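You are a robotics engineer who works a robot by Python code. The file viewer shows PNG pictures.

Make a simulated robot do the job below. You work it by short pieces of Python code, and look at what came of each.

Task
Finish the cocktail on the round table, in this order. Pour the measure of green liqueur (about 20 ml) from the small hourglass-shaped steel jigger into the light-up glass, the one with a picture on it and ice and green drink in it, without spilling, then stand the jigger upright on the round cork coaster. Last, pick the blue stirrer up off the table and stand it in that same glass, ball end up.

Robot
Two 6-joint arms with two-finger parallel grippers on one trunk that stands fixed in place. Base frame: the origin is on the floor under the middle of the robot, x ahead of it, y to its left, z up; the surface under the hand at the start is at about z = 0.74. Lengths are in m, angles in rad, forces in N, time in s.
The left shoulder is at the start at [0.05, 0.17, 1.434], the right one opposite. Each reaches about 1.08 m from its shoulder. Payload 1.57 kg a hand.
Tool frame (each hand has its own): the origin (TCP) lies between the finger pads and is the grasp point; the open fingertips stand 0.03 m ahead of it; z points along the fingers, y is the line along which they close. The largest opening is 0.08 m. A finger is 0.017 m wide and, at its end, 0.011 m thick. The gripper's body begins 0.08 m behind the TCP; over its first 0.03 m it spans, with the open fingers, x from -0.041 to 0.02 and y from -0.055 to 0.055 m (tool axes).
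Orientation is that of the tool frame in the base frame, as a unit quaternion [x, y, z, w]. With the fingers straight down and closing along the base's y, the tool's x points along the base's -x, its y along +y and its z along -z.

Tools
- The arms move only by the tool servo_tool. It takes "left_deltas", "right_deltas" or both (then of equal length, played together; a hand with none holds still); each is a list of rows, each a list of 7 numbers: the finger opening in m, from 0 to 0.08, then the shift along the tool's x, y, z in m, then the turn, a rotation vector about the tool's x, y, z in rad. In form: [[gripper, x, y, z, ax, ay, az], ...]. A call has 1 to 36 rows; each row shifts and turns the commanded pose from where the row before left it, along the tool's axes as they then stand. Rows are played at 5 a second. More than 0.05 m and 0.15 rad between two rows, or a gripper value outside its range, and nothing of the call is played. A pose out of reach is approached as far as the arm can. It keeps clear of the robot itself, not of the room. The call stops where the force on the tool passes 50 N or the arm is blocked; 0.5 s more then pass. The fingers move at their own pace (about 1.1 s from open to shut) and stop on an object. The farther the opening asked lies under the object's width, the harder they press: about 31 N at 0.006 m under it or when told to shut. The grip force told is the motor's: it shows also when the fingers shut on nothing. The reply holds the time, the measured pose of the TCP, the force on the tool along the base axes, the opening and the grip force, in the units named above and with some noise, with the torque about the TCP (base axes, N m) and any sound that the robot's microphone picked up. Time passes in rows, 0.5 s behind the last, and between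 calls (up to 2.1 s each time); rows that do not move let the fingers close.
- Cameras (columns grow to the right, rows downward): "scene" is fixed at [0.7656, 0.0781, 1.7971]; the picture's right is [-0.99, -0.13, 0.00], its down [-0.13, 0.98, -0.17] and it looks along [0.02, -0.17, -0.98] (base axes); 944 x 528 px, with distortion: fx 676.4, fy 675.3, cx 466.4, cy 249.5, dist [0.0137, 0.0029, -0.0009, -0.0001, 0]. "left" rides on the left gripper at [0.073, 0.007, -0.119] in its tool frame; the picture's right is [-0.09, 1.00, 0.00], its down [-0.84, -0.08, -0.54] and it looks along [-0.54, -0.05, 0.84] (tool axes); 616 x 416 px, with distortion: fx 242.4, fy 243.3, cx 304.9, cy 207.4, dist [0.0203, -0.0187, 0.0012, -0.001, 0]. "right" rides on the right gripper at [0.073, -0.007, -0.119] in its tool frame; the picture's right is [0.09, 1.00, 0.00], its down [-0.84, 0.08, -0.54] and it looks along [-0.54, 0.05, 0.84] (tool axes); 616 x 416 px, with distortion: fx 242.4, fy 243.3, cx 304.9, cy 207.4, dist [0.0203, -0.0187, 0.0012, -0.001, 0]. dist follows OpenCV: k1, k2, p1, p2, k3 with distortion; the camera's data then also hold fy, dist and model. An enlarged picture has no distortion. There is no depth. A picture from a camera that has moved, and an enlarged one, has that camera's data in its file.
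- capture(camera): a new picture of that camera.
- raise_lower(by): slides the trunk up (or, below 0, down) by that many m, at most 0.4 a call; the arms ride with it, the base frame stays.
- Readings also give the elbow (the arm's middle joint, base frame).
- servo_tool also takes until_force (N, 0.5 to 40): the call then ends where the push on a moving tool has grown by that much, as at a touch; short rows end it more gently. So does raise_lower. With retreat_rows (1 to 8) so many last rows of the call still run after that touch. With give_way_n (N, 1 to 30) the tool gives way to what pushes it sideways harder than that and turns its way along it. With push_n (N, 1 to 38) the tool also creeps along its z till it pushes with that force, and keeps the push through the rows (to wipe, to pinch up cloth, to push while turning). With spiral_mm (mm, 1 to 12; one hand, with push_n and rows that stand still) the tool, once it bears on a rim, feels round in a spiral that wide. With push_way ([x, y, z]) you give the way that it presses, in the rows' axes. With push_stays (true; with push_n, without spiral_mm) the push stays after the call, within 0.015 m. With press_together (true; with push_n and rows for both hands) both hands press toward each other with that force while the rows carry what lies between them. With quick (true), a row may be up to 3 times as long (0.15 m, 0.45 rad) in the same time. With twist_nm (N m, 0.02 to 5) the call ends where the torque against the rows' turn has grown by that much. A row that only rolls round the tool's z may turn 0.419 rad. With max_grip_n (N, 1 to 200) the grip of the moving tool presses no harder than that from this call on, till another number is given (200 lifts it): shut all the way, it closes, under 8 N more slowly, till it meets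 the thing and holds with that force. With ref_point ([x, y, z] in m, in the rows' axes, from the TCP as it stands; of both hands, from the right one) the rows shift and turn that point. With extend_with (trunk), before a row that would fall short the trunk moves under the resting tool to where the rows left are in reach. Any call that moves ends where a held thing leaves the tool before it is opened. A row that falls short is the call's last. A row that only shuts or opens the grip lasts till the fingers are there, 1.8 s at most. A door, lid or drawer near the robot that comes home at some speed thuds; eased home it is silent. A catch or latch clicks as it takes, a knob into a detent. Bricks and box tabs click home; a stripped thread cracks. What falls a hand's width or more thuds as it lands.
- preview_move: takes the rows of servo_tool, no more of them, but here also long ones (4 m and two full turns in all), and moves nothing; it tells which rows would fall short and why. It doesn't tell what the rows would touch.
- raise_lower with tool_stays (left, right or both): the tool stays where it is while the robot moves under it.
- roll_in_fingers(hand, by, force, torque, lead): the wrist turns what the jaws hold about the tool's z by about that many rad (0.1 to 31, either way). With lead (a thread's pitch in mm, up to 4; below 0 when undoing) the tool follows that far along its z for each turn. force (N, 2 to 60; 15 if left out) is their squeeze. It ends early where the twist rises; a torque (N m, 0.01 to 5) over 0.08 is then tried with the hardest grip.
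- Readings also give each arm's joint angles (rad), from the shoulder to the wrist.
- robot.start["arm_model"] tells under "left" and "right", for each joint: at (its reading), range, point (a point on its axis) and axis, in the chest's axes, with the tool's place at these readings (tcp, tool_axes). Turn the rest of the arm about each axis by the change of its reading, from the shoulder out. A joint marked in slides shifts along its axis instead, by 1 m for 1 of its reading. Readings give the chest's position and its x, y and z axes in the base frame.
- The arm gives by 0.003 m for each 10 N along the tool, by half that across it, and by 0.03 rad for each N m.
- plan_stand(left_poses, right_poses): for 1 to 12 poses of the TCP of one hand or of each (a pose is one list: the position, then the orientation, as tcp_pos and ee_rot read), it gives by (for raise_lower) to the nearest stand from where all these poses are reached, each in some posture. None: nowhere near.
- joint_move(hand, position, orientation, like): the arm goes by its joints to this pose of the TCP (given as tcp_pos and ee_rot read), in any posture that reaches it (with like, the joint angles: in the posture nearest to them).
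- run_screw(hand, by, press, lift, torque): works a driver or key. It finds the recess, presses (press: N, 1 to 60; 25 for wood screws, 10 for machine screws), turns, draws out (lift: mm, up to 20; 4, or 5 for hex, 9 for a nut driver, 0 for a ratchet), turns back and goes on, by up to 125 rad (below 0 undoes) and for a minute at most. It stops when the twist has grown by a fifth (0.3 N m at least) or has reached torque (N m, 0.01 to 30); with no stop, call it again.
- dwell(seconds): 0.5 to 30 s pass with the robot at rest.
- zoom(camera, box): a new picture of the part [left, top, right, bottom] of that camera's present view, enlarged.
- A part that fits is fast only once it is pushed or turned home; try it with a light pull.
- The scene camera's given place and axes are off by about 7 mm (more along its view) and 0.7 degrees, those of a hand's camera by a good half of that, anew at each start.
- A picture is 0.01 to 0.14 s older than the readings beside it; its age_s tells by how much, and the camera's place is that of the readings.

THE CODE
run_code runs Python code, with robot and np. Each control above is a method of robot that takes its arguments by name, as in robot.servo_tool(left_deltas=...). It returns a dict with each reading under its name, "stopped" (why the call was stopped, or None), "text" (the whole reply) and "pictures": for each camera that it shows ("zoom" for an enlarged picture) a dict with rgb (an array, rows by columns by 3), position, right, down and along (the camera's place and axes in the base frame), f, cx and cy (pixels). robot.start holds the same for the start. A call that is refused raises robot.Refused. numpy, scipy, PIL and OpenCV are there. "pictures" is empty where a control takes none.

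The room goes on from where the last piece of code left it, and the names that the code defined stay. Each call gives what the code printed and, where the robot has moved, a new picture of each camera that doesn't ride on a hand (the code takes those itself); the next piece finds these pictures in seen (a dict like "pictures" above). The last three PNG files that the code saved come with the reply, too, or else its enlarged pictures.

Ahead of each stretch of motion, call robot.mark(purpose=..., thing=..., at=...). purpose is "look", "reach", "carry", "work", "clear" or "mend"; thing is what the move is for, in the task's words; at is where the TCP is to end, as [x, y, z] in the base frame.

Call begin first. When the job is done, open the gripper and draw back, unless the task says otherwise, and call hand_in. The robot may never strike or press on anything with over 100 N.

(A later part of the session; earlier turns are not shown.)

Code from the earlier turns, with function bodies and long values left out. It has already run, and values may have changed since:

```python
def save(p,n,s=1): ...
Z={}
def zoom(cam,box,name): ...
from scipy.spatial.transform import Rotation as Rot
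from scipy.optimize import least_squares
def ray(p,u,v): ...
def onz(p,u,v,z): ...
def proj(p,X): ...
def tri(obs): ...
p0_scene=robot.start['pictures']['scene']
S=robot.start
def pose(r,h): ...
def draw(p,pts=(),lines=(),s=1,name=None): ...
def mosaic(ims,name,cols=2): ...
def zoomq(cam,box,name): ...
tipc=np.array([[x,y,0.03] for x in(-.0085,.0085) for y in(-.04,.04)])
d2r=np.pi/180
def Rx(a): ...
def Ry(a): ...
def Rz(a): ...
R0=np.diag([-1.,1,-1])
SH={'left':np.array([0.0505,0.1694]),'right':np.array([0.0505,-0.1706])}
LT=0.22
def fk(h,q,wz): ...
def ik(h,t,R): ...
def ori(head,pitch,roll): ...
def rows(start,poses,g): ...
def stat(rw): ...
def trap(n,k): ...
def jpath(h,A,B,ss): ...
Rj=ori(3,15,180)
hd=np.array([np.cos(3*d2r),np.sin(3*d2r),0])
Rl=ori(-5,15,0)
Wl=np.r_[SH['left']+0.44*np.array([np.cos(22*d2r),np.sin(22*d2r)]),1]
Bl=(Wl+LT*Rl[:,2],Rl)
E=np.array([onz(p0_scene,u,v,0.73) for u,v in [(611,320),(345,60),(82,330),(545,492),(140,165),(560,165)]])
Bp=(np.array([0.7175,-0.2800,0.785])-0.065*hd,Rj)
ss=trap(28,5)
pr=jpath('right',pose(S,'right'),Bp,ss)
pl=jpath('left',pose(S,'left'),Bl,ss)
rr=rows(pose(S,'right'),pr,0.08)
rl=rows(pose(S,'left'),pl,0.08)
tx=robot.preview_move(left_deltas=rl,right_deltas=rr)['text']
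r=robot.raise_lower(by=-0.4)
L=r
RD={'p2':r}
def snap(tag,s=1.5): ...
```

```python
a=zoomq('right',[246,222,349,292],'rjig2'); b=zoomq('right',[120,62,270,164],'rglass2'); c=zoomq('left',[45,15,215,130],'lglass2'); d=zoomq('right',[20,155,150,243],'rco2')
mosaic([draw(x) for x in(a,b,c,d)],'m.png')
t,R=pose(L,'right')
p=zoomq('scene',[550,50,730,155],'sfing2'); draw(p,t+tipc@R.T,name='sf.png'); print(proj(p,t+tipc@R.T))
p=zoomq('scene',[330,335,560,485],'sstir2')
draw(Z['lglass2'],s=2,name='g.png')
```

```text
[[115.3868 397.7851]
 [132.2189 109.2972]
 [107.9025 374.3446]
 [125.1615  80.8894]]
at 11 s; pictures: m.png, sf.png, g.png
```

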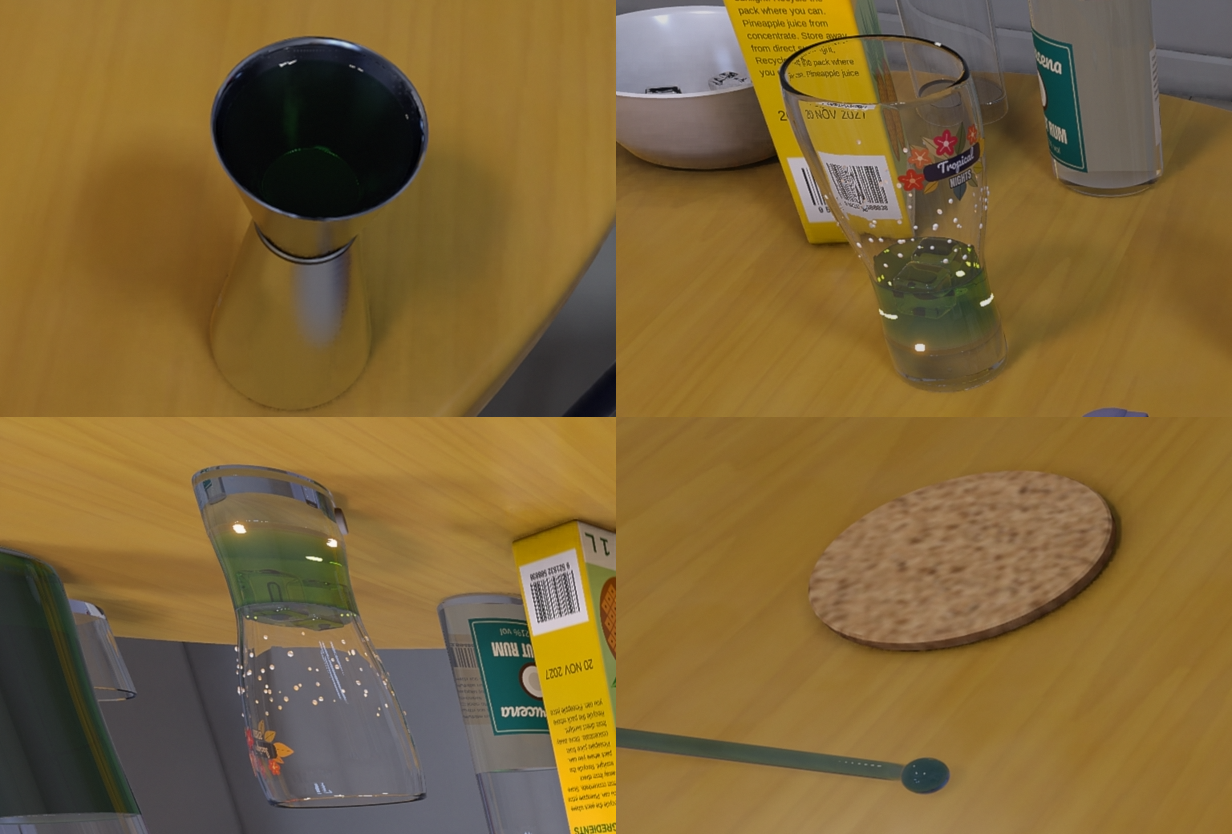

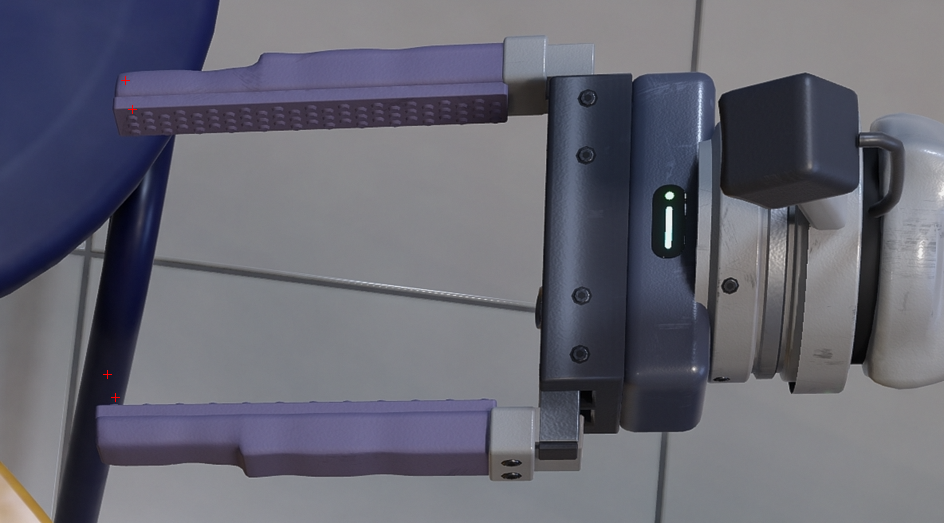

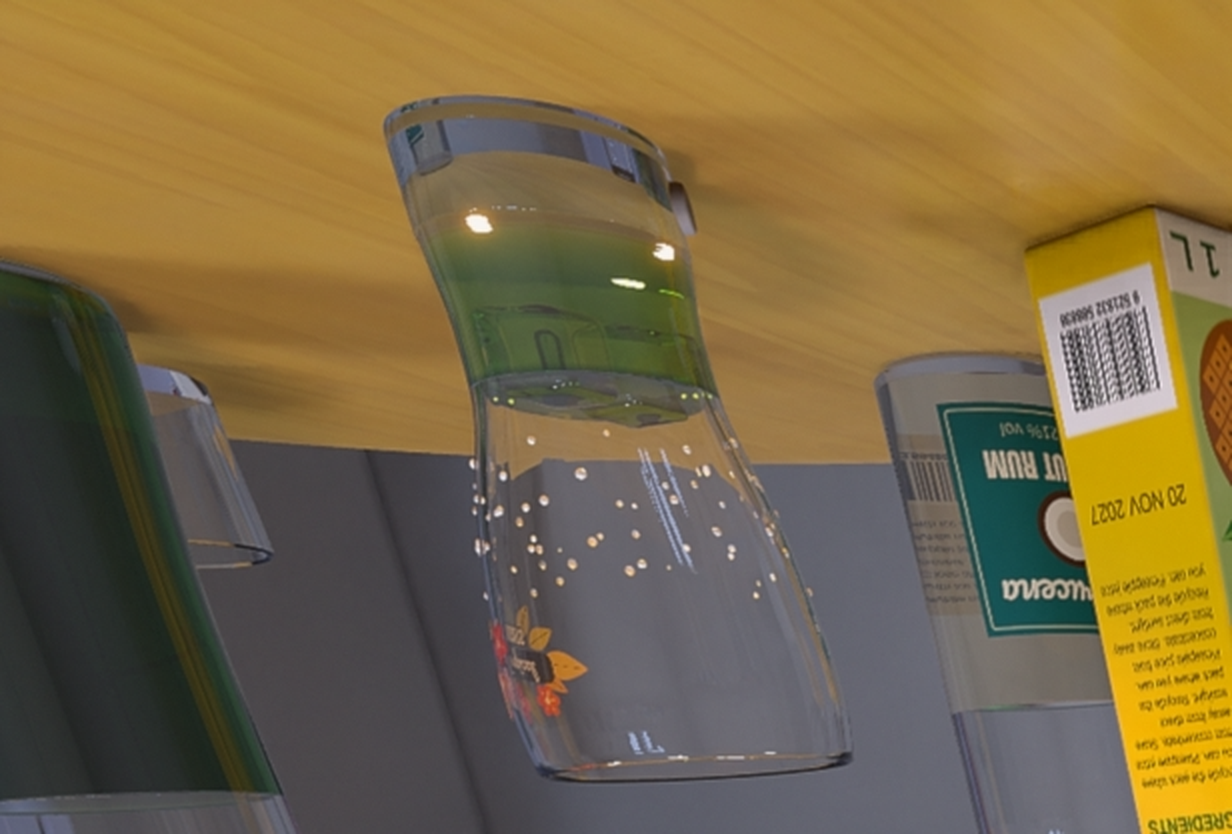

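```python
camof=lambda n:{'s':0,'l':1,'r':2}[n[0]]
CC=np.zeros((3,6))
def cor(p,c):
    B=np.stack([p['right'],p['down'],p['along']],1); B2=B@Rot.from_rotvec(c[3:]).as_matrix()
    q=dict(p); q['position']=p['position']+B@c[:3]; q['right'],q['down'],q['along']=B2.T; return q
def C(n): return cor(Z[n],CC[camof(n)])
circ={'jt':([.717,-.28,.825,.021],{'sjig':[(353,196),(573,197),(462,92),(463,301)],'ljig':[(128,195),(163,156),(279,265),(243,306)],'rjig':[(205,232),(354,240),(277,163),(282,311)],'rjig2':[(210,125),(428,130),(318,37),(320,220)]}),
'jb':([.717,-.28,.73,.021],{'sjig':[(331,348),(516,347),(424,434)],'ljig':[(470,228),(390,152)],'rjig':[(306,95),(248,152),(364,155)],'rjig2':[(211,345),(371,345),(290,410)]}),
'gr':([.998,-.038,.876,.038],{'sglass':[(295,250),(561,242),(430,115),(425,378)],'rglass':[(220,305),(390,288),(310,238),(295,357)],'rglass2':[(163,75),(355,68),(264,35),(244,107)],'lglass2':[(268.5,384.5),(426,378.5),(350,390)]}),
'co':([.854,.11,.735,.05],{'sstir':[(256,172),(482,168),(370,54),(355,285)],'lstir':[(189,299),(356,303),(270,214),(277,388)],'rstir':[(110,318),(293,283),(222,225),(175,382)],'rco2':[(192,175),(497,103),(409,54),(294,226)]})}
pts={'bb':([.751,.218,.738],{'sstir':(570.5,456.5),'lstir':(447,85),'rstir':(478,150.5)}),
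'sb':([.751,.054,.736],{'sstir':(619.5,75),'lstir':(143.5,117),'rstir':(167.5,120.5),'rco2':(309,358)}),
'cc':([1.11,.03,.73],{'rglass2':(192,243),'lglass2':(513,125.5),'sglass':(157,467),'rglass':(318,260)})}
tc=np.array([[x,y,0.03] for x in(-.008,.008) for y in(-.04,.04)])
def tp(r,h,k): t,R=pose(r,h); return t+R@tc[k]
fixed=[('sfing',tp(S,'right',0),(291,35)),('sfing',tp(S,'right',1),(254,403)),('sfing2',tp(L,'right',3),(114,109)),('sfing2',tp(L,'right',1),(120,136)),('sfing2',tp(L,'right',2),(96,406))]
CT={}
for h,sg in(('left',1),('right',-1)):
    CT[h]=dict(position=np.array([.073,.007*sg,-.119]),right=np.array([-.0922*sg,.9957,0]),down=np.array([-.8372,-.0775*sg,-.5414]),along=np.array([-.5391,-.0499*sg,.8408]))
    for k in(0,1): Z[h+'tipT%d'%k]={**Z[h+'tip%d'%k],**CT[h]}
fixed+=[('lefttipT0',tc[2],(331,174)),('lefttipT0',tc[0],(360,296)),('lefttipT1',tc[3],(206,114)),('lefttipT1',tc[1],(200,245)),('righttipT0',tc[2],(357,108)),('righttipT0',tc[0],(361,238)),('righttipT1',tc[3],(234,172)),('righttipT1',tc[1],(203,295))]
th=np.linspace(0,2*np.pi,181)
def ring(c): return np.stack([c[0]+c[3]*np.cos(th),c[1]+c[3]*np.sin(th),c[2]+0*th],1)
def sdist(P,q):
    a=P[:-1];e=P[1:]-a; s=np.clip(((q-a)*e).sum(1)/(e*e).sum(1),0,1); d=q-a-s[:,None]*e; n=np.linalg.norm(d,axis=1); i=n.argmin()
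    return n[i]*np.sign(e[i,0]*d[i,1]-e[i,1]*d[i,0])
def BA(show=True):
    global CC,G
    def unpack(x):
        g={};i=18
        for k in circ: g[k]=x[i:i+4];i+=4
        for k in pts: g[k]=x[i:i+3];i+=3
        return x[:18].reshape(3,6),g
    def res(x,lab=None):
        cc,g=unpack(x); o=[]
        o+=list(cc[0]/[.004,.004,.008,.008,.008,.008])+list(cc[1]/[.002,.002,.004,.004,.004,.004])+list(cc[2]/[.002,.002,.004,.004,.004,.004])
        def sg(p,X): D=np.linalg.norm(X[:3]-p['position']); return p['f']*np.hypot(.0012,.0005/D)
        for k,(_,ob) in circ.items():
            for n,qs in ob.items():
                p=cor(Z[n],cc[camof(n)]); P=proj(p,ring(g[k])); e=[sdist(P,np.array(q,float))/sg(p,g[k]) for q in qs]; o+=e
                if lab and np.abs(e).max()>1.3: print(k,n,np.round(e,1))
        for k,(_,ob) in pts.items():
            for n,q in ob.items():
                p=cor(Z[n],cc[camof(n)]); e=list((proj(p,g[k])[0]-q)/sg(p,g[k])); o+=e
                if lab and np.abs(e).max()>1.3: print(k,n,np.round(e,1))
        for n,X,q in fixed:
            p=cor(Z[n],cc[camof(n)]); e=list((proj(p,X)[0]-q)/sg(p,X)); o+=e
            if lab and np.abs(e).max()>1.3: print(n,np.round(e,1))
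        o+=list((g['jt'][:2]-g['jb'][:2])/.0003)
        return np.array(o)
    x0=np.concatenate([np.zeros(18)]+[v[0] for v in circ.values()]+[v[0] for v in pts.values()])
    s=least_squares(res,x0,x_scale=.001,loss='soft_l1',f_scale=1.5); CC,G=unpack(s.x); res(s.x,show)
    sd=unpack(np.sqrt(np.diag(np.linalg.inv(s.jac.T@s.jac))))[1]
    print(CC)
    for k in G: print(k,G[k],sd[k])
BA()
ims=[]
for n in['rjig2','ljig']:
    j=G['jt']; ims.append(draw(C(n),lines=[ring(j),ring(G['jb']),ring([j[0],j[1],j[2]-.036,.012])],s=1.5))
mosaic(ims,'m.png')
```

```text
gr sglass [-1.3  0.7 -0.7  0.4]
gr lglass2 [0.3 1.5 1.4]
cc rglass2 [71.  -2.5]
cc sglass [-0.   3.5]
cc rglass [ 4.7 -0.6]
righttipT0 [1.3 0.2]
righttipT0 [ 1.3 -0.6]
[[-0.0008  0.0014  0.0005  0.0108  0.0034  0.0021]
 [ 0.0017 -0.0001 -0.0024  0.0006 -0.0126 -0.0064]
 [-0.0024 -0.0013 -0.0034 -0.0108 -0.0026 -0.0021]]
jt [ 0.7166 -0.2834  0.8375  0.0219] [0.0005 0.0004 0.0013 0.0002]
jb [ 0.7167 -0.2835  0.7437  0.0199] [0.0005 0.0004 0.0019 0.0003]
gr [ 0.9939 -0.046   0.8913  0.0383] [0.001  0.0007 0.0005 0.0003]
co [0.8537 0.101  0.7465 0.0496] [0.0009 0.0009 0.001  0.0003]
bb [0.7504 0.2087 0.7506] [0.001  0.0011 0.0021]
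sb [0.7505 0.0465 0.7476] [0.0008 0.0009 0.0011]
cc [1.1045 0.0229 0.7423] [0.0018 0.0015 0.0011]
at 11 s; pictures: m.png
```

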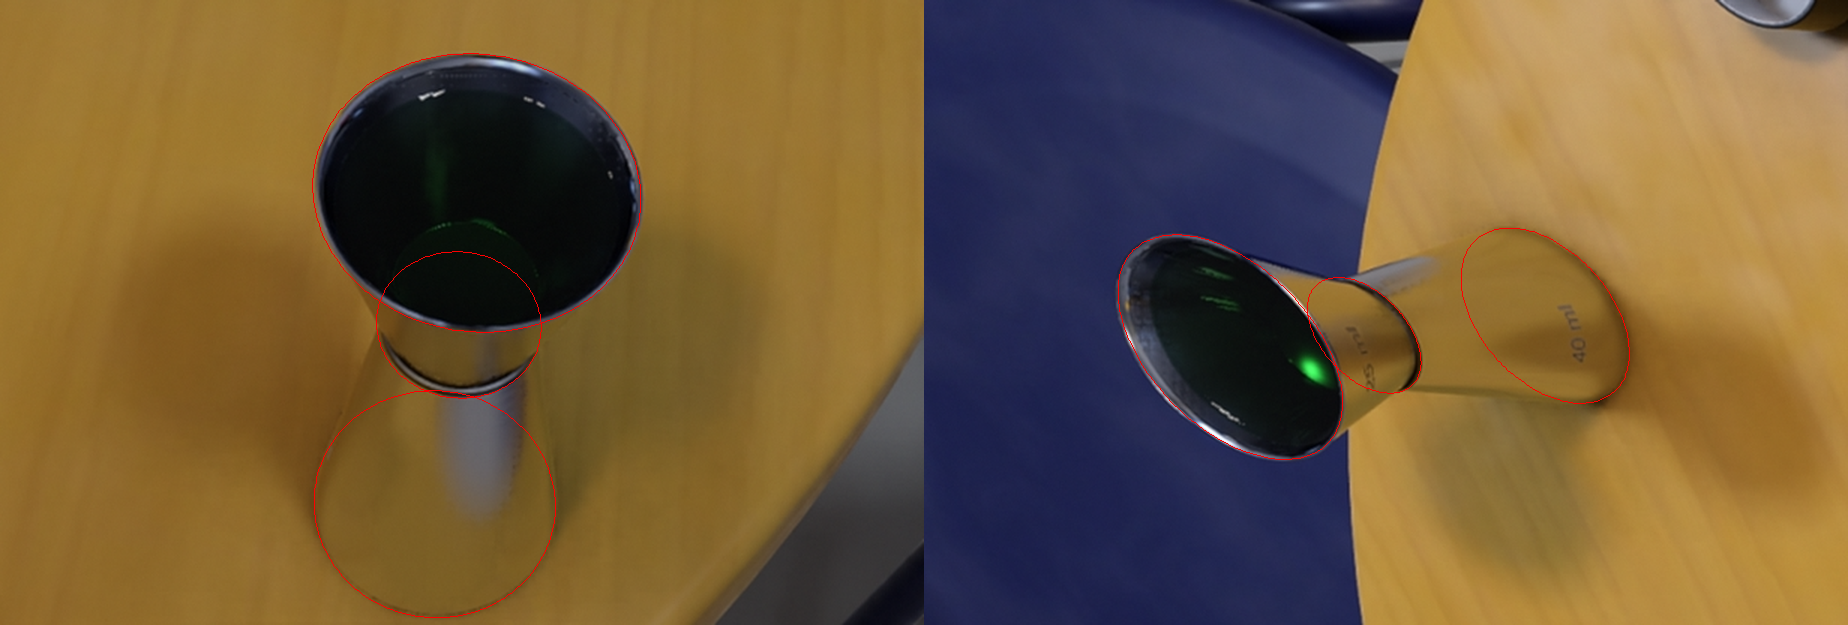

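```python
del pts['cc']
BA()
zt=G['jt'][2]-0.0355-0.003+0.0026
print(zt)
assert 0.797<zt<0.806
r=robot.raise_lower(by=float(zt-0.9772)); print(r['text']); L=r; RD['p3']=r
snap('p3')
u,v=proj(cor(Z['p3right'],CC[2]),[*G['jt'][:2],0.80])[0]
zoomq('right',[u-110,v-80,u+110,v+70],'rjig3')
j=G['jt']; draw(C('rjig3'),lines=[ring(j),ring(G['jb']),ring([j[0],j[1],j[2]-.0355,.012])],s=2,name='m.png')
```

```text
gr lglass2 [0.2 1.8 1.6]
[[-0.001   0.001   0.0008  0.0108  0.0033  0.0041]
 [ 0.0018 -0.0004 -0.0022 -0.0008 -0.0131 -0.0055]
 [-0.0022 -0.0015 -0.0029 -0.0113 -0.0032 -0.0013]]
jt [ 0.7167 -0.2833  0.8374  0.0219] [0.0005 0.0004 0.0013 0.0002]
jb [ 0.7168 -0.2834  0.7435  0.0199] [0.0005 0.0004 0.0019 0.0003]
gr [ 0.994  -0.0463  0.8913  0.0383] [0.001  0.0007 0.0005 0.0003]
co [0.8541 0.1009 0.7466 0.0496] [0.0009 0.0009 0.0011 0.0003]
bb [0.7512 0.2087 0.7502] [0.0011 0.0011 0.0021]
sb [0.751  0.0466 0.7477] [0.0008 0.0009 0.0011]
0.8015268114570683
time: 13.4
left_tcp_pos: [0.6694, 0.3168, 0.7995]
left_ee_rot: [0.037, 0.792, -0.029, 0.608]
left_force: [-0.1, -0.4, -0.5]
left_wrist_torque: [0.01, 0.04, 0.0]
left_finger_gap: 0.0801
left_finger_force: 0.1
left_joint angles: [0.386, 0.0, 0.005, 0.035, 1.044, -0.539, -1.107]
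left_elbow: [0.3675, 0.2963, 0.8592]
right_tcp_pos: [0.6513, -0.2822, 0.8005]
right_ee_rot: [0.793, 0.021, 0.609, -0.014]
right_force: [0.0, -0.4, 1.0]
right_wrist_torque: [0.01, -0.02, -0.02]
right_finger_gap: 0.0801
right_finger_force: 0.1
right_joint angles: [0.307, 0.0, 0.003, 0.003, 0.923, -0.44, 2.166]
right_elbow: [0.3407, -0.2615, 0.8594]
trunk travel left (down, up): [-0.364, 0.606]
chest position: [-0.0003, 0.0007, 0.8577]
chest axes: [[1.0, 0.0, -0.0001], [0.0, 1.0, -0.0001], [0.0001, 0.0001, 1.0]]
at 13 s; pictures: scene, left.png, right.png, m.png
```

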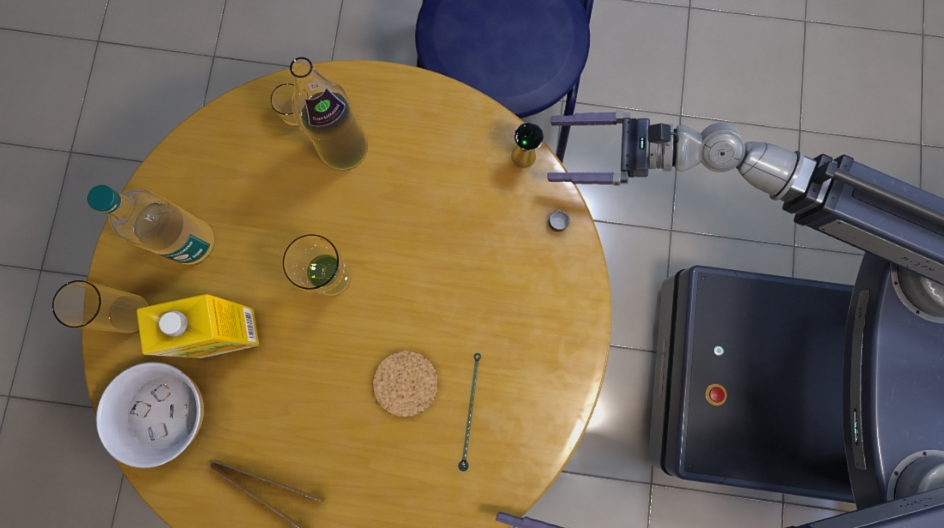

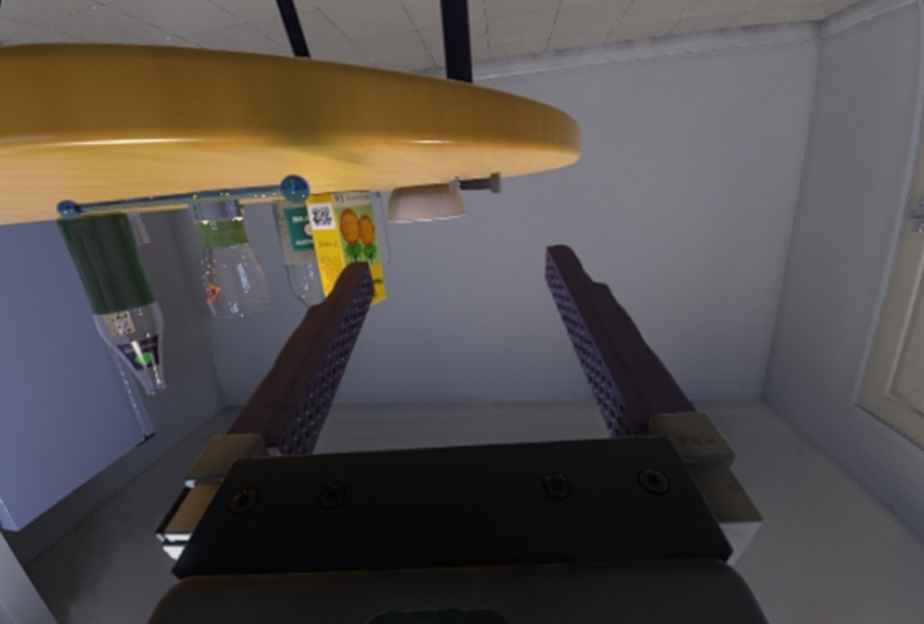

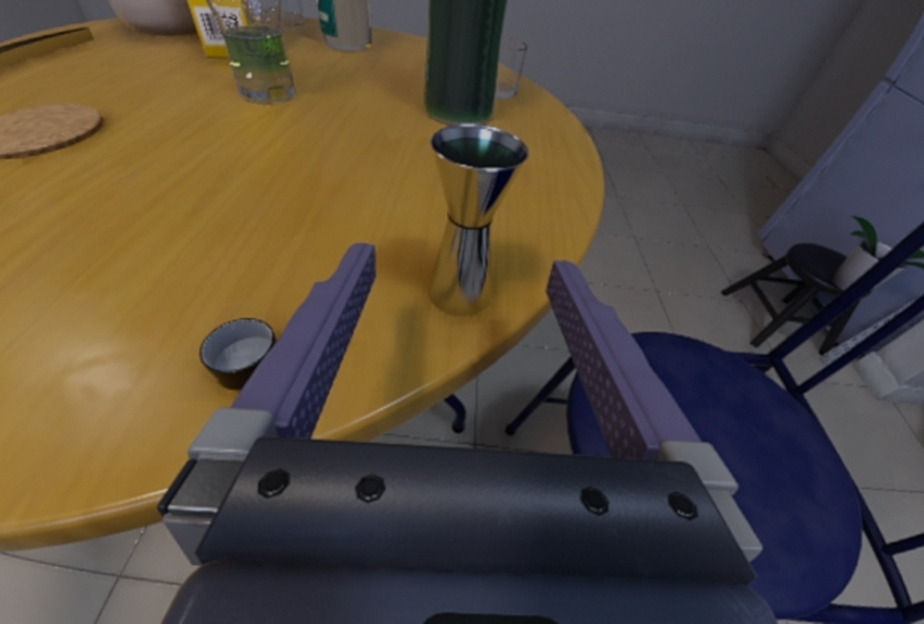

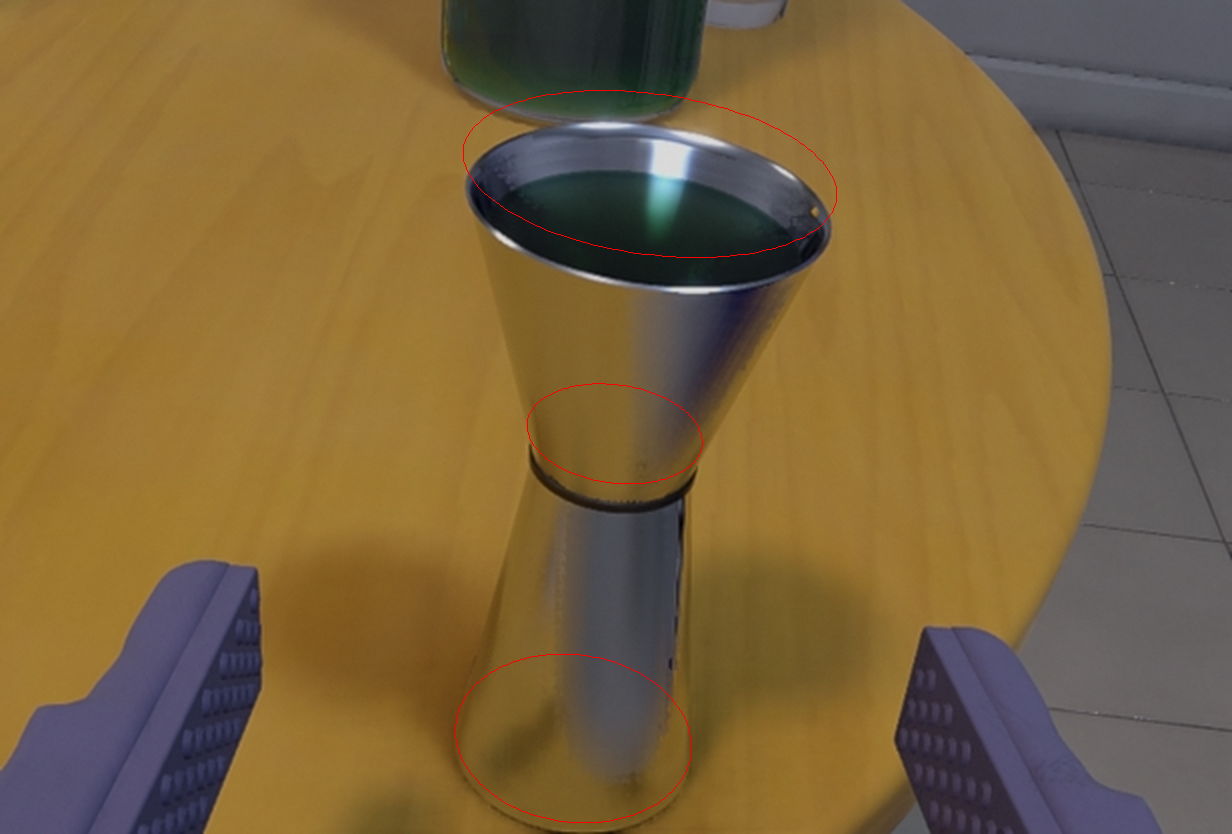

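```python
a=zoomq('left',[25,100,215,228],'lst3'); 
b=zoomq('scene',[495,100,655,195],'sfing3')
c=zoomq('right',[0,0,215,145],'rco3')
draw(C('lst3'),pts=[G['bb'],G['sb']],lines=[ring(G['gr'])],s=2,name='a.png')
t,R=pose(L,'right'); draw(C('sfing3'),pts=t+tc@R.T,name='b.png'); print(proj(C('sfing3'),t+tc@R.T))
draw(C('rco3'),lines=[ring(G['co'])],s=2,name='c.png')
for n in['p3right','rjig3','rco3','p2right','rjig2','rglass2']: print(n,Z[n]['position'],Z[n]['along'],Z[n]['right'])
```

```text
[[328.5312 420.0628]
 [344.1514 151.6441]
 [320.4979 402.9551]
 [336.4543 130.899 ]]
p3right [ 0.5556 -0.2819  0.9015] [ 0.6752 -0.0193 -0.7374] [ 0.0726 -0.993   0.0924]
rjig3 [ 0.5556 -0.2819  0.9015] [ 0.6752 -0.0193 -0.7374] [ 0.0726 -0.993   0.0924]
rco3 [ 0.5556 -0.2819  0.9015] [ 0.6752 -0.0193 -0.7374] [ 0.0726 -0.993   0.0924]
p2right [ 0.5559 -0.283   1.0786] [ 0.6762 -0.0172 -0.7365] [ 0.0765 -0.9927  0.0933]
rjig2 [ 0.5559 -0.283   1.0786] [ 0.6762 -0.0172 -0.7365] [ 0.0765 -0.9927  0.0933]
rglass2 [ 0.5559 -0.283   1.0786] [ 0.6762 -0.0172 -0.7365] [ 0.0765 -0.9927  0.0933]
at 13 s; pictures: a.png, b.png, c.png
```

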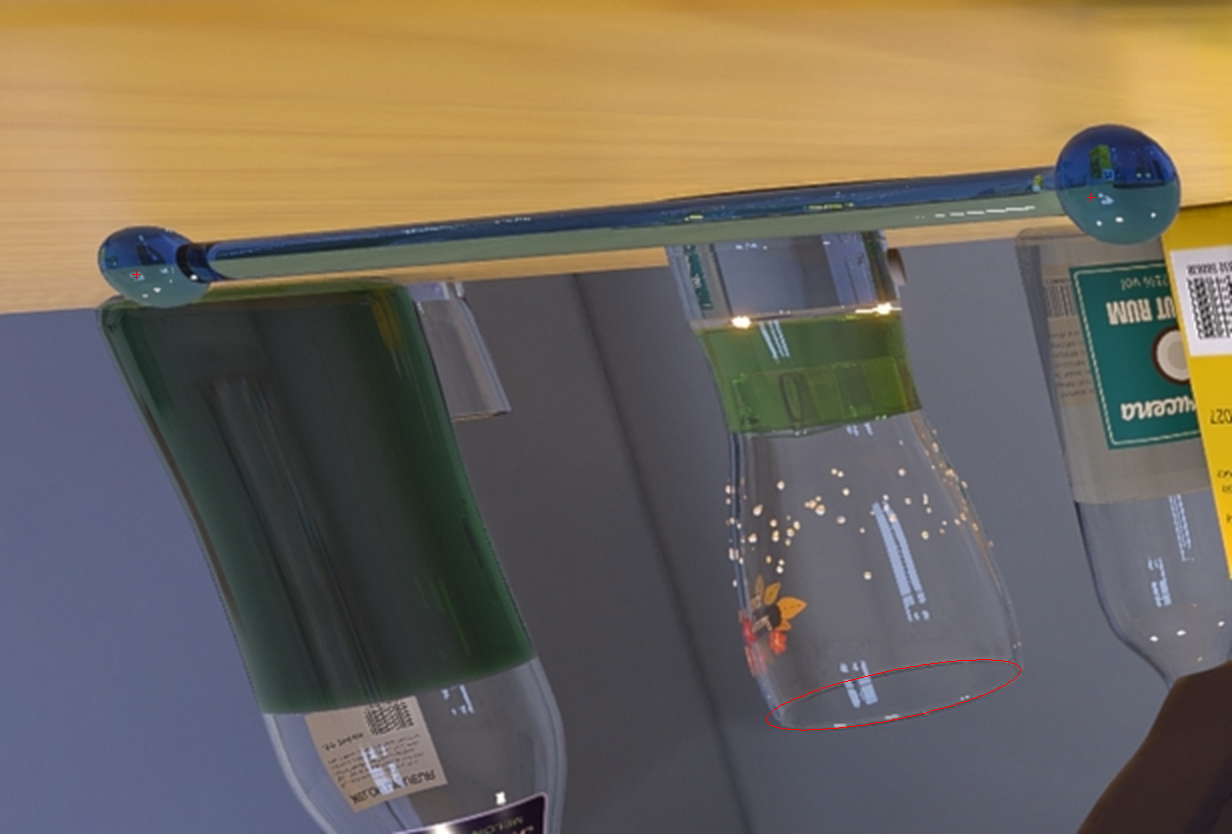

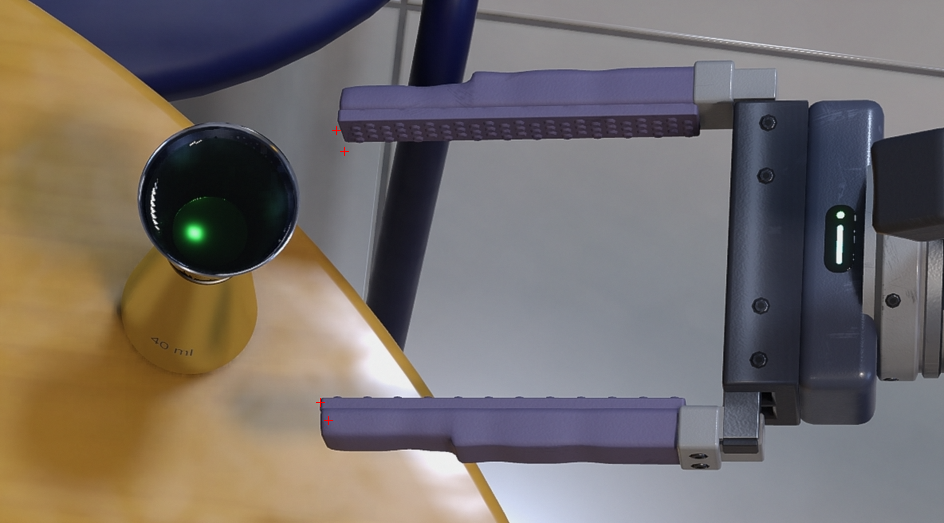

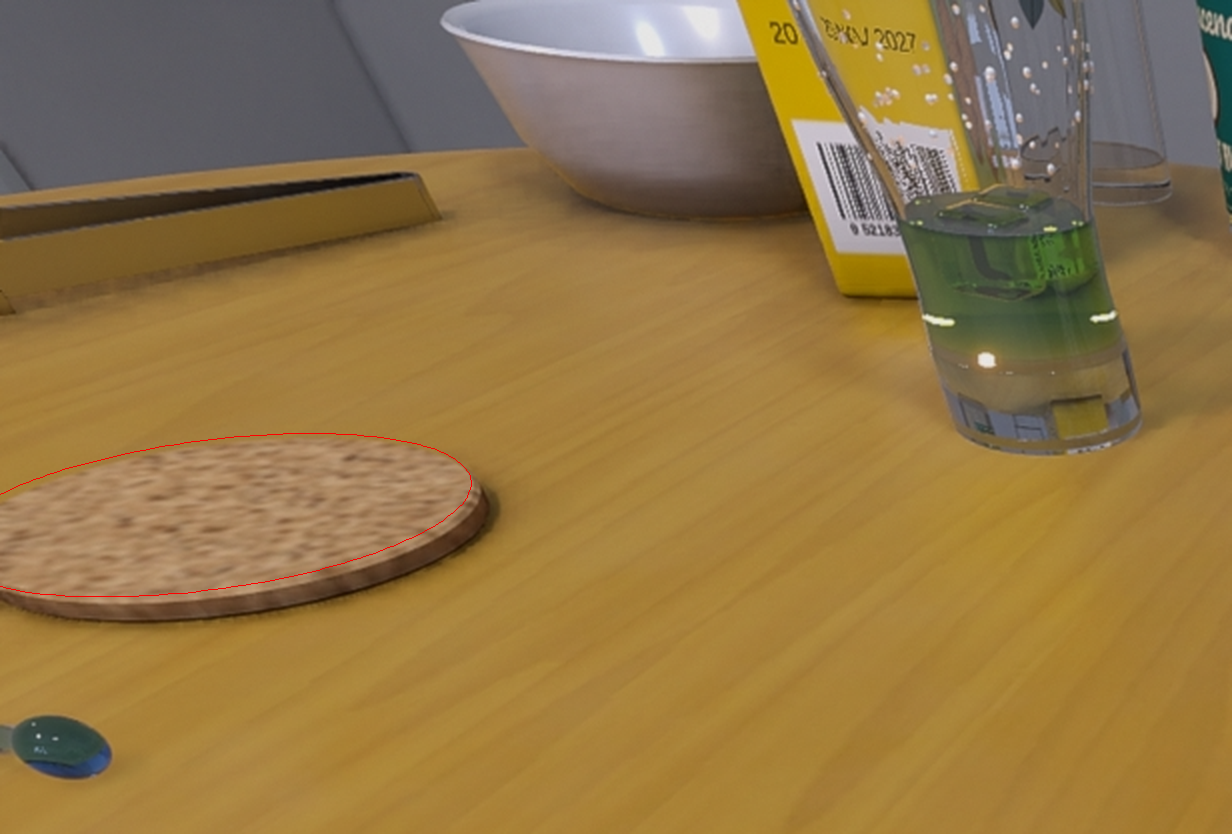

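```python
SH={'left':np.array([0.05,0.17]),'right':np.array([0.05,-0.17])}
def camB(p): 
    return Rot.from_matrix(np.stack([p['right'],p['down'],p['along']],1)).as_matrix()
def tool_from_cam(p,h):
    R=camB(p)@camB(CT[h]).T; return p['position']-R@CT[h]['position'],R
def tool_from_j(r,h):
    j=r[h+'_joint angles']; s=1 if h=='left' else -1
    return fk(h,[s*j[0],0.40+j[2]+j[3],-s*j[4],-j[5],-s*j[6]],r['chest position'][2]+0.0008)
def avg(ps): return np.mean([p[0] for p in ps],0),Rot.from_matrix(np.array([p[1] for p in ps])).mean().as_matrix()
def hpr(R):
    z=R[:,2]; hh=np.arctan2(z[1],z[0])/d2r; p=-np.arcsin(z[2])/d2r; M=ori(hh,p,0).T@R; return np.round([hh,p,np.arctan2(M[1,0],M[0,0])/d2r],2)
ST={}
dz={'p1':0.5757,'p2':0.1757,'p3':0}
for h in SH:
    ps=[pose(S,h),tool_from_j(S,h),tool_from_cam(globals()['p0_'+h],h)]
    print([p[0] for p in ps]); ST['0',h]=avg(ps)
    ps=[]
    for k in dz:
        l=[tool_from_cam(Z[k+h],h)]+([pose(RD[k],h),tool_from_j(RD[k],h)] if k in RD else [])
        ps+=[(t-[0,0,dz[k]],R) for t,R in l]
    for t,R in ps: print(h,t,hpr(R))
    t,R=avg(ps); ST['3',h]=(t,R); ST['2',h]=(t+[0,0,dz['p2']],R); print('avg',t,hpr(R))
circ['jt'][1]['rjig3']=[(232.5,93),(415.5,114),(303,60.5),(345,146.5)]
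circ['jb'][1]['rjig3']=[(227,373),(346,378),(292,415)]
circ['gr'][1]['lst3']=[(387,361),(510,334),(450,358.5)]
circ['co'][1]['rco3']=[(240,244),(160,218),(60,302),(175,283)]
pts['bb'][1]['lst3']=(559,92); pts['sb'][1]['lst3']=(77,133); pts['sb'][1]['rco3']=(31,373)
fx=[('sfing','0','right',tc[0],(291,35)),('sfing','0','right',tc[1],(254,403)),('sfing2','2','right',tc[3],(114,109)),('sfing2','2','right',tc[1],(120,136)),('sfing2','2','right',tc[2],(96,406)),
('sfing3','3','right',tc[3],(338,122)),('sfing3','3','right',tc[1],(345,142)),('sfing3','3','right',tc[2],(321,398))]
fxT=[f for f in fixed if 'tipT' in f[0]]
stof=lambda n: n[-1] if n[-1].isdigit() else '0'
def stpose(key,se): t,R=ST[key]; e=se.get(key,np.zeros(6)); return t+e[:3],Rot.from_rotvec(e[3:]).as_matrix()@R
def campic(n,cc,se):
    p=Z[n]
    if n[0]!='s':
        h={'l':'left','r':'right'}[n[0]]; t,R=stpose((p.get('st',stof(n)),h),se); B=R@camB(CT[h])
        p={**p,'position':t+R@CT[h]['position'],'right':B[:,0],'down':B[:,1],'along':B[:,2]}
    return cor(p,cc[camof(n)])
def C(n): return campic(n,CC,SE)
def BA(show=True):
    global CC,G,SE
    def unpack(x):
        g={};se={};i=18
        for k in circ: g[k]=x[i:i+4];i+=4
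        for k in pts: g[k]=x[i:i+3];i+=3
        for k in ST: se[k]=x[i:i+6];i+=6
        return x[:18].reshape(3,6),g,se
    def res(x,lab=None):
        cc,g,se=unpack(x); o=[]; cache={}
        def cp(n):
            if n not in cache: cache[n]=campic(n,cc,se)
            return cache[n]
        o+=list(cc[0]/[.004,.004,.008,.008,.008,.008])+list(cc[1]/[.003,.003,.004,.006,.006,.006])+list(cc[2]/[.003,.003,.004,.006,.006,.006])
        for k in se: o+=list(se[k]/([.0004]*3+[.001]*3))
        def sg(p,X): D=np.linalg.norm(X[:3]-p['position']); return np.hypot(1.2,p['f']*.0003/D)
        def add(e,*l):
            o.extend(e)
            if lab and np.abs(e).max()>1.8: print(*l,np.round(e,1))
        for k,(_,ob) in circ.items():
            for n,qs in ob.items():
                p=cp(n); P=proj(p,ring(g[k])); add([sdist(P,np.array(q,float))/sg(p,g[k]) for q in qs],k,n)
        for k,(_,ob) in pts.items():
            for n,q in ob.items(): p=cp(n); add((proj(p,g[k])[0]-q)/sg(p,g[k]),k,n)
        for n,s,h,X,q in fx:
            t,R=stpose((s,h),se); X=t+R@X; p=cp(n); add((proj(p,X)[0]-q)/sg(p,X)/1.5,n)
        for n,X,q in fxT:
            p=cor(Z[n],cc[camof(n)]); add((proj(p,X)[0]-q)/sg(p,X),n)
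        o+=list((g['jt'][:2]-g['jb'][:2])/.0003)
        return np.array(o)
    x0=np.concatenate([np.zeros(18)]+[v[0] for v in circ.values()]+[v[0] for v in pts.values()]+[np.zeros(6*len(ST))])
    s=least_squares(res,x0,x_scale=.001); s=least_squares(res,s.x,x_scale=.001,loss='soft_l1',f_scale=1.5,max_nfev=15); CC,G,SE=unpack(s.x); res(s.x,show)
    sd=unpack(np.sqrt(np.diag(np.linalg.inv(s.jac.T@s.jac))))[1]
    print(CC)
    for k in G: print(k,G[k],sd[k])
    for k in SE: print(k,SE[k])
BA()
j=G['jt']; draw(C('rjig3'),lines=[ring(j),ring(G['jb']),ring([j[0],j[1],j[2]-.0355,.012]),ring([j[0],j[1],j[2]-.006,.019])],s=2,name='m.png')
```

```text
[array([0.793 , 0.1689, 1.2134]), array([0.792 , 0.17  , 1.2143]), array([0.7937, 0.1692, 1.2137])]
left [0.6698 0.3172 0.8011] [-5.23 15.08 -0.06]
left [0.67   0.3175 0.8015] [-5.13 14.92 -0.03]
left [0.6703 0.3162 0.8013] [-5.23 14.88 -0.03]
left [0.6693 0.3163 0.8026] [-5.22 14.95  0.01]
left [0.6703 0.3164 0.8009] [-5.2  14.98 -0.04]
left [0.6694 0.3168 0.7995] [-5.41 14.97 -0.06]
left [0.6693 0.3163 0.8017] [-5.22 14.95 -0.05]
avg [0.6698 0.3167 0.8012] [-5.24 14.96 -0.04]
[array([ 0.6388, -0.2256,  1.2123]), array([ 0.6354, -0.2252,  1.2143]), array([ 0.6379, -0.2266,  1.2133])]
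right [ 0.6505 -0.2841  0.8022] [  2.87  14.84 179.76]
right [ 0.6524 -0.2853  0.8018] [  2.98  14.86 179.75]
right [ 0.6509 -0.2829  0.8018] [  2.91  14.8  179.72]
right [ 0.6491 -0.2827  0.803 ] [  2.9   14.85 179.7 ]
right [ 0.652  -0.2845  0.8003] [  2.76  14.94 179.8 ]
right [ 0.6513 -0.2822  0.8005] [  2.83  14.96 179.8 ]
right [ 0.6493 -0.2816  0.802 ] [  2.99  14.89 179.7 ]
avg [ 0.6508 -0.2833  0.8017] [  2.89  14.88 179.75]
[[ 0.002  -0.0025 -0.0019  0.0059  0.0001  0.0047]
 [ 0.0013 -0.0007 -0.0026 -0.0027 -0.0103 -0.0029]
 [-0.0023 -0.0017 -0.0024 -0.0115 -0.0022  0.0001]]
jt [ 0.7168 -0.2819  0.8347  0.022 ] [0.0004 0.0003 0.0005 0.0001]
jb [ 0.7171 -0.2818  0.7412  0.0202] [0.0004 0.0004 0.0009 0.0002]
gr [ 0.9937 -0.0454  0.8909  0.0382] [0.0006 0.0005 0.0006 0.0002]
co [0.8548 0.1031 0.7456 0.0498] [0.0006 0.0005 0.0007 0.0002]
bb [0.7518 0.2118 0.7489] [0.0007 0.0006 0.0006]
sb [0.7514 0.0489 0.7465] [0.0005 0.0005 0.0005]
('0', 'left') [ 0.0003  0.0001  0.      0.0003 -0.0006  0.0002]
('3', 'left') [-0.0003 -0.0005 -0.0002  0.0001  0.0003 -0.0005]
('2', 'left') [-0.     -0.0001 -0.0001  0.0001  0.0002 -0.0002]
('0', 'right') [ 0.0001 -0.0001  0.0001  0.0003 -0.0003 -0.0004]
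('3', 'right') [ 0.0001  0.0005  0.     -0.0002  0.0004  0.0006]
('2', 'right') [-0.0002  0.      0.      0.0001 -0.0005 -0.0002]
at 13 s; pictures: m.png
```

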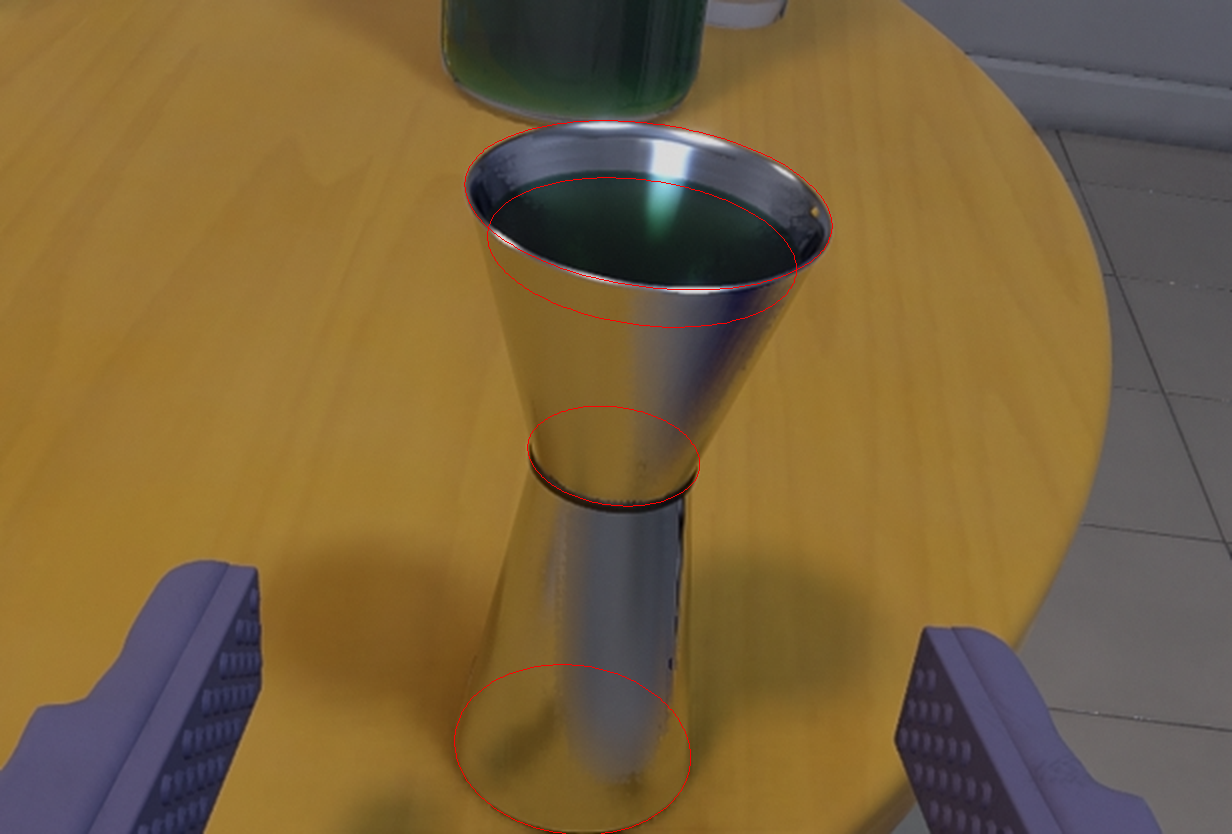

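```python
def lerp(A,B,ss):
    # wrist-level path: wrist on a line, orientation by slerp
    Wa=A[0]-LT*A[1][:,2]; Wb=B[0]-LT*B[1][:,2]; Wb[2]=Wa[2]; rv=Rot.from_matrix(A[1].T@B[1]).as_rotvec(); o=[]
    for s in ss:
        R=A[1]@Rot.from_rotvec(rv*s).as_matrix(); o.append((Wa+(Wb-Wa)*s+LT*R[:,2],R))
    return o
cur=stpose(('3','right'),SE); WZ=(cur[0]-LT*cur[1][:,2])[2]
pit=np.arcsin((WZ-0.7955)/0.23)/d2r; Rg=ori(2.9,pit,180)
Tg=np.array([0.7169,-0.2819,0.7955])-0.01*Rg[:,2]; print(WZ,pit,Tg,ik('right',Tg,Rg))
ss=trap(8,3); rr=rows(cur,lerp(cur,(Tg,Rg),ss),np.linspace(0.075,0.04,8))
robot.mark(purpose='reach',thing='steel jigger',at=Tg.tolist())
r=robot.servo_tool(right_deltas=rr); L=r; RD['p4']=r
def rep(r,h):
    t,R=pose(r,h); print('t',r['time'],'stopped',r['stopped'],h,t,hpr(R),'F',r[h+'_force'],'gap',r[h+'_finger_gap'],'grip',r[h+'_finger_force'],'chest',r['chest position'][2]); 
    print([l for l in r['text'].split('\n') if not l.startswith(('left_','right_','chest','time','trunk travel','left joints','right joints'))])
rep(r,'right')
def jig(T,R=np.eye(3)):
    # T: mouth centre
    return [T+ring([0,0,z,rad])@R.T for z,rad in[(0,.022),(-.0362,.012),(-.0935,.0202)]]
def station(k,r,h,extra=[]):
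    p=robot.capture(camera=h)['pictures'][h]; Z[h+'full'+k]={**p,'st':k}
    ST2[k,h]=avg([pose(r,h),tool_from_j(r,h),tool_from_cam(p,h)]+extra); return ST2[k,h]
ST2={}
def CP(p,h,ps):
    t,R=ps; B=R@camB(CT[h]); return cor({**p,'position':t+R@CT[h]['position'],'right':B[:,0],'down':B[:,1],'along':B[:,2]},CC[camof(h)])
m=station('4',r,'right'); print(m[0],hpr(m[1]))
p=zoomq('right',[190,95,430,290],'rjig4'); draw(CP(p,'right',(Tg,Rg)),lines=jig(G['jt'][:3]),s=2,name='m.png')
p=zoomq('scene',[485,105,625,190],'sjig4'); draw(p,name='b.png')
```

```text
0.8582789051421141 15.839989635249342 [ 0.7073 -0.2824  0.7982] (array([-0.2693,  0.4626,  0.8368,  0.4197,  2.2599]), np.float64(0.8582789051421141))
t 16.2 stopped None right [ 0.7083 -0.2824  0.7976] [   2.96   15.78 -179.92] F [-0.4, -0.2, 0.7] gap 0.0401 grip 0.1 chest 0.8578
[]
[ 0.7076 -0.2828  0.7985] [   2.97   15.79 -179.93]
at 16 s; pictures: scene, m.png, b.png
```

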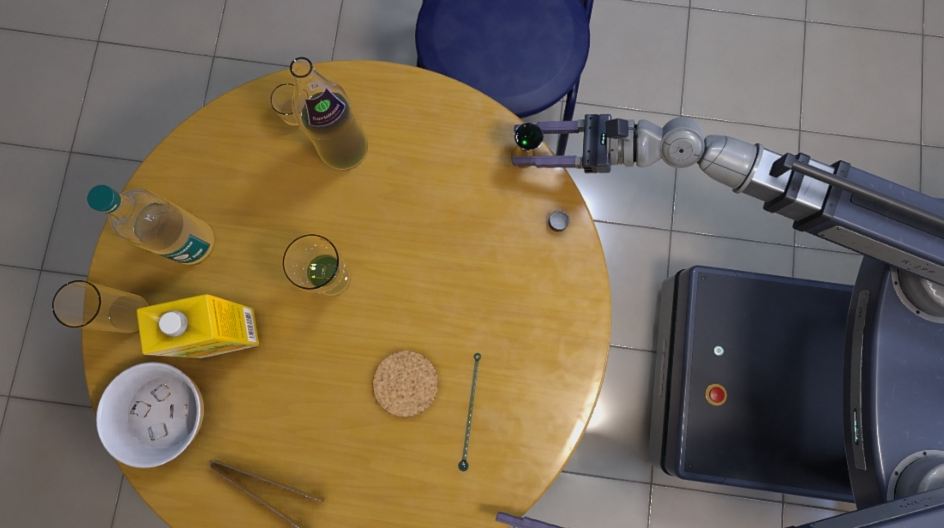

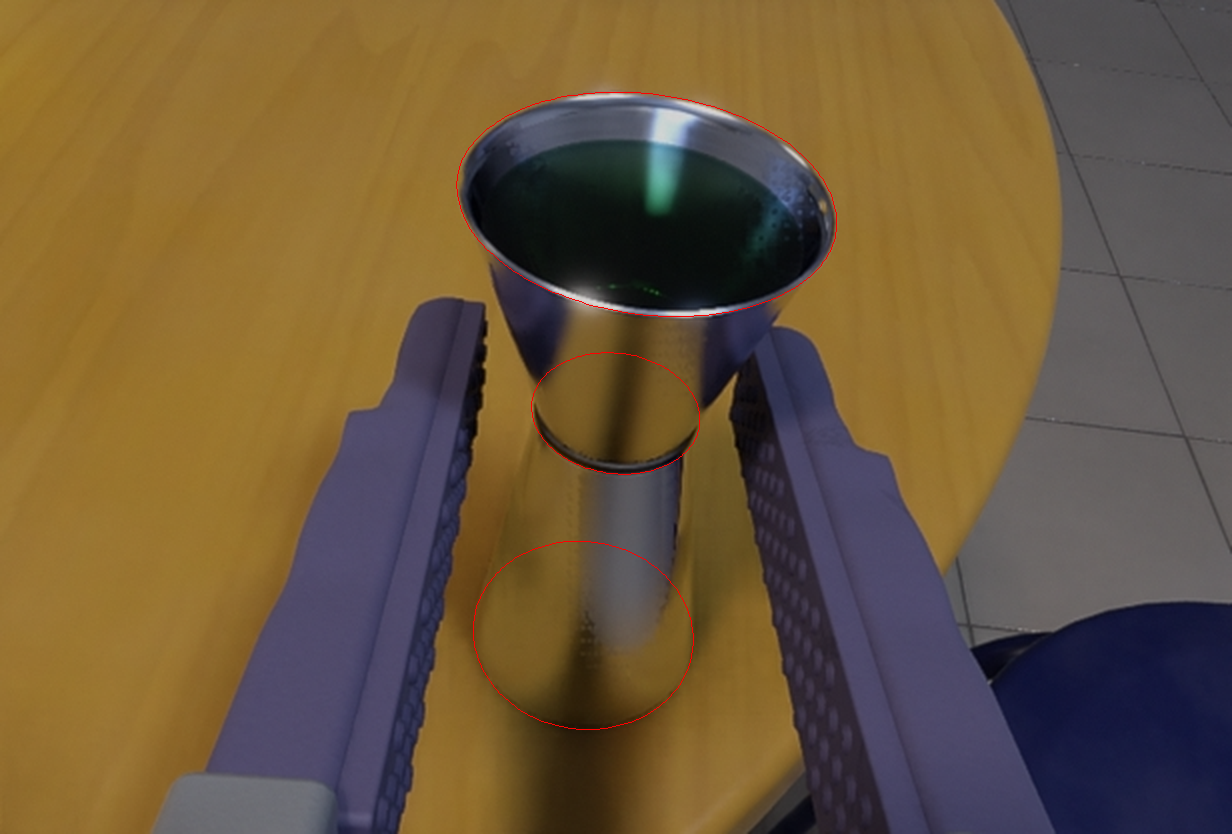

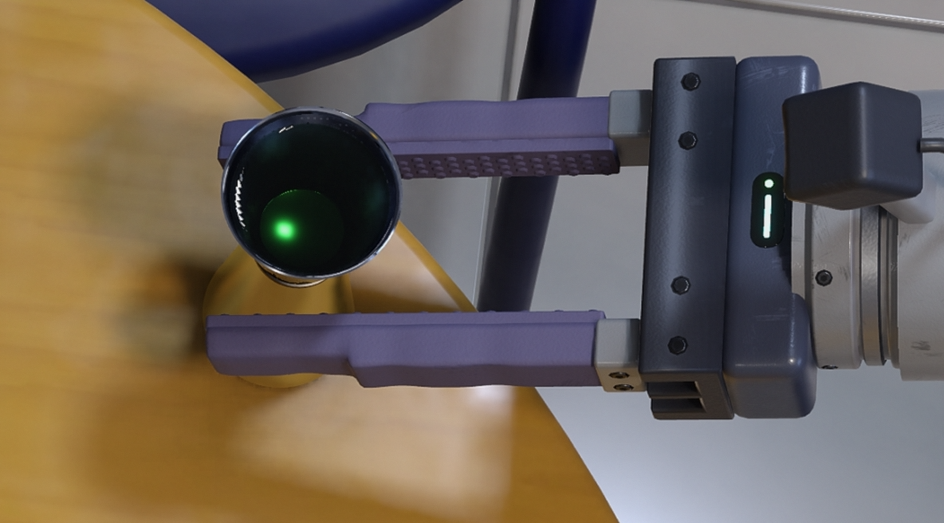

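```python
r=robot.servo_tool(right_deltas=[[g,0,0,0,0,0,0] for g in(0.033,0.029,0.025,0.018)],max_grip_n=20); L=r; rep(r,'right')
m=station('5',r,'right'); print(m[0],hpr(m[1]))
p=zoomq('right',[190,95,430,290],'rjig5'); draw(CP(p,'right',(Tg,Rg)),lines=jig(G['jt'][:3]),s=2,name='m.png')
```

```text
t 17.7 stopped None right [ 0.7069 -0.2817  0.7981] [   3.03   15.53 -180.  ] F [0.5, -0.3, 0.1] gap 0.0264 grip 18.1 chest 0.8578
[]
[ 0.707  -0.2828  0.7984] [   2.99   15.67 -179.96]
at 18 s; pictures: scene, m.png
```

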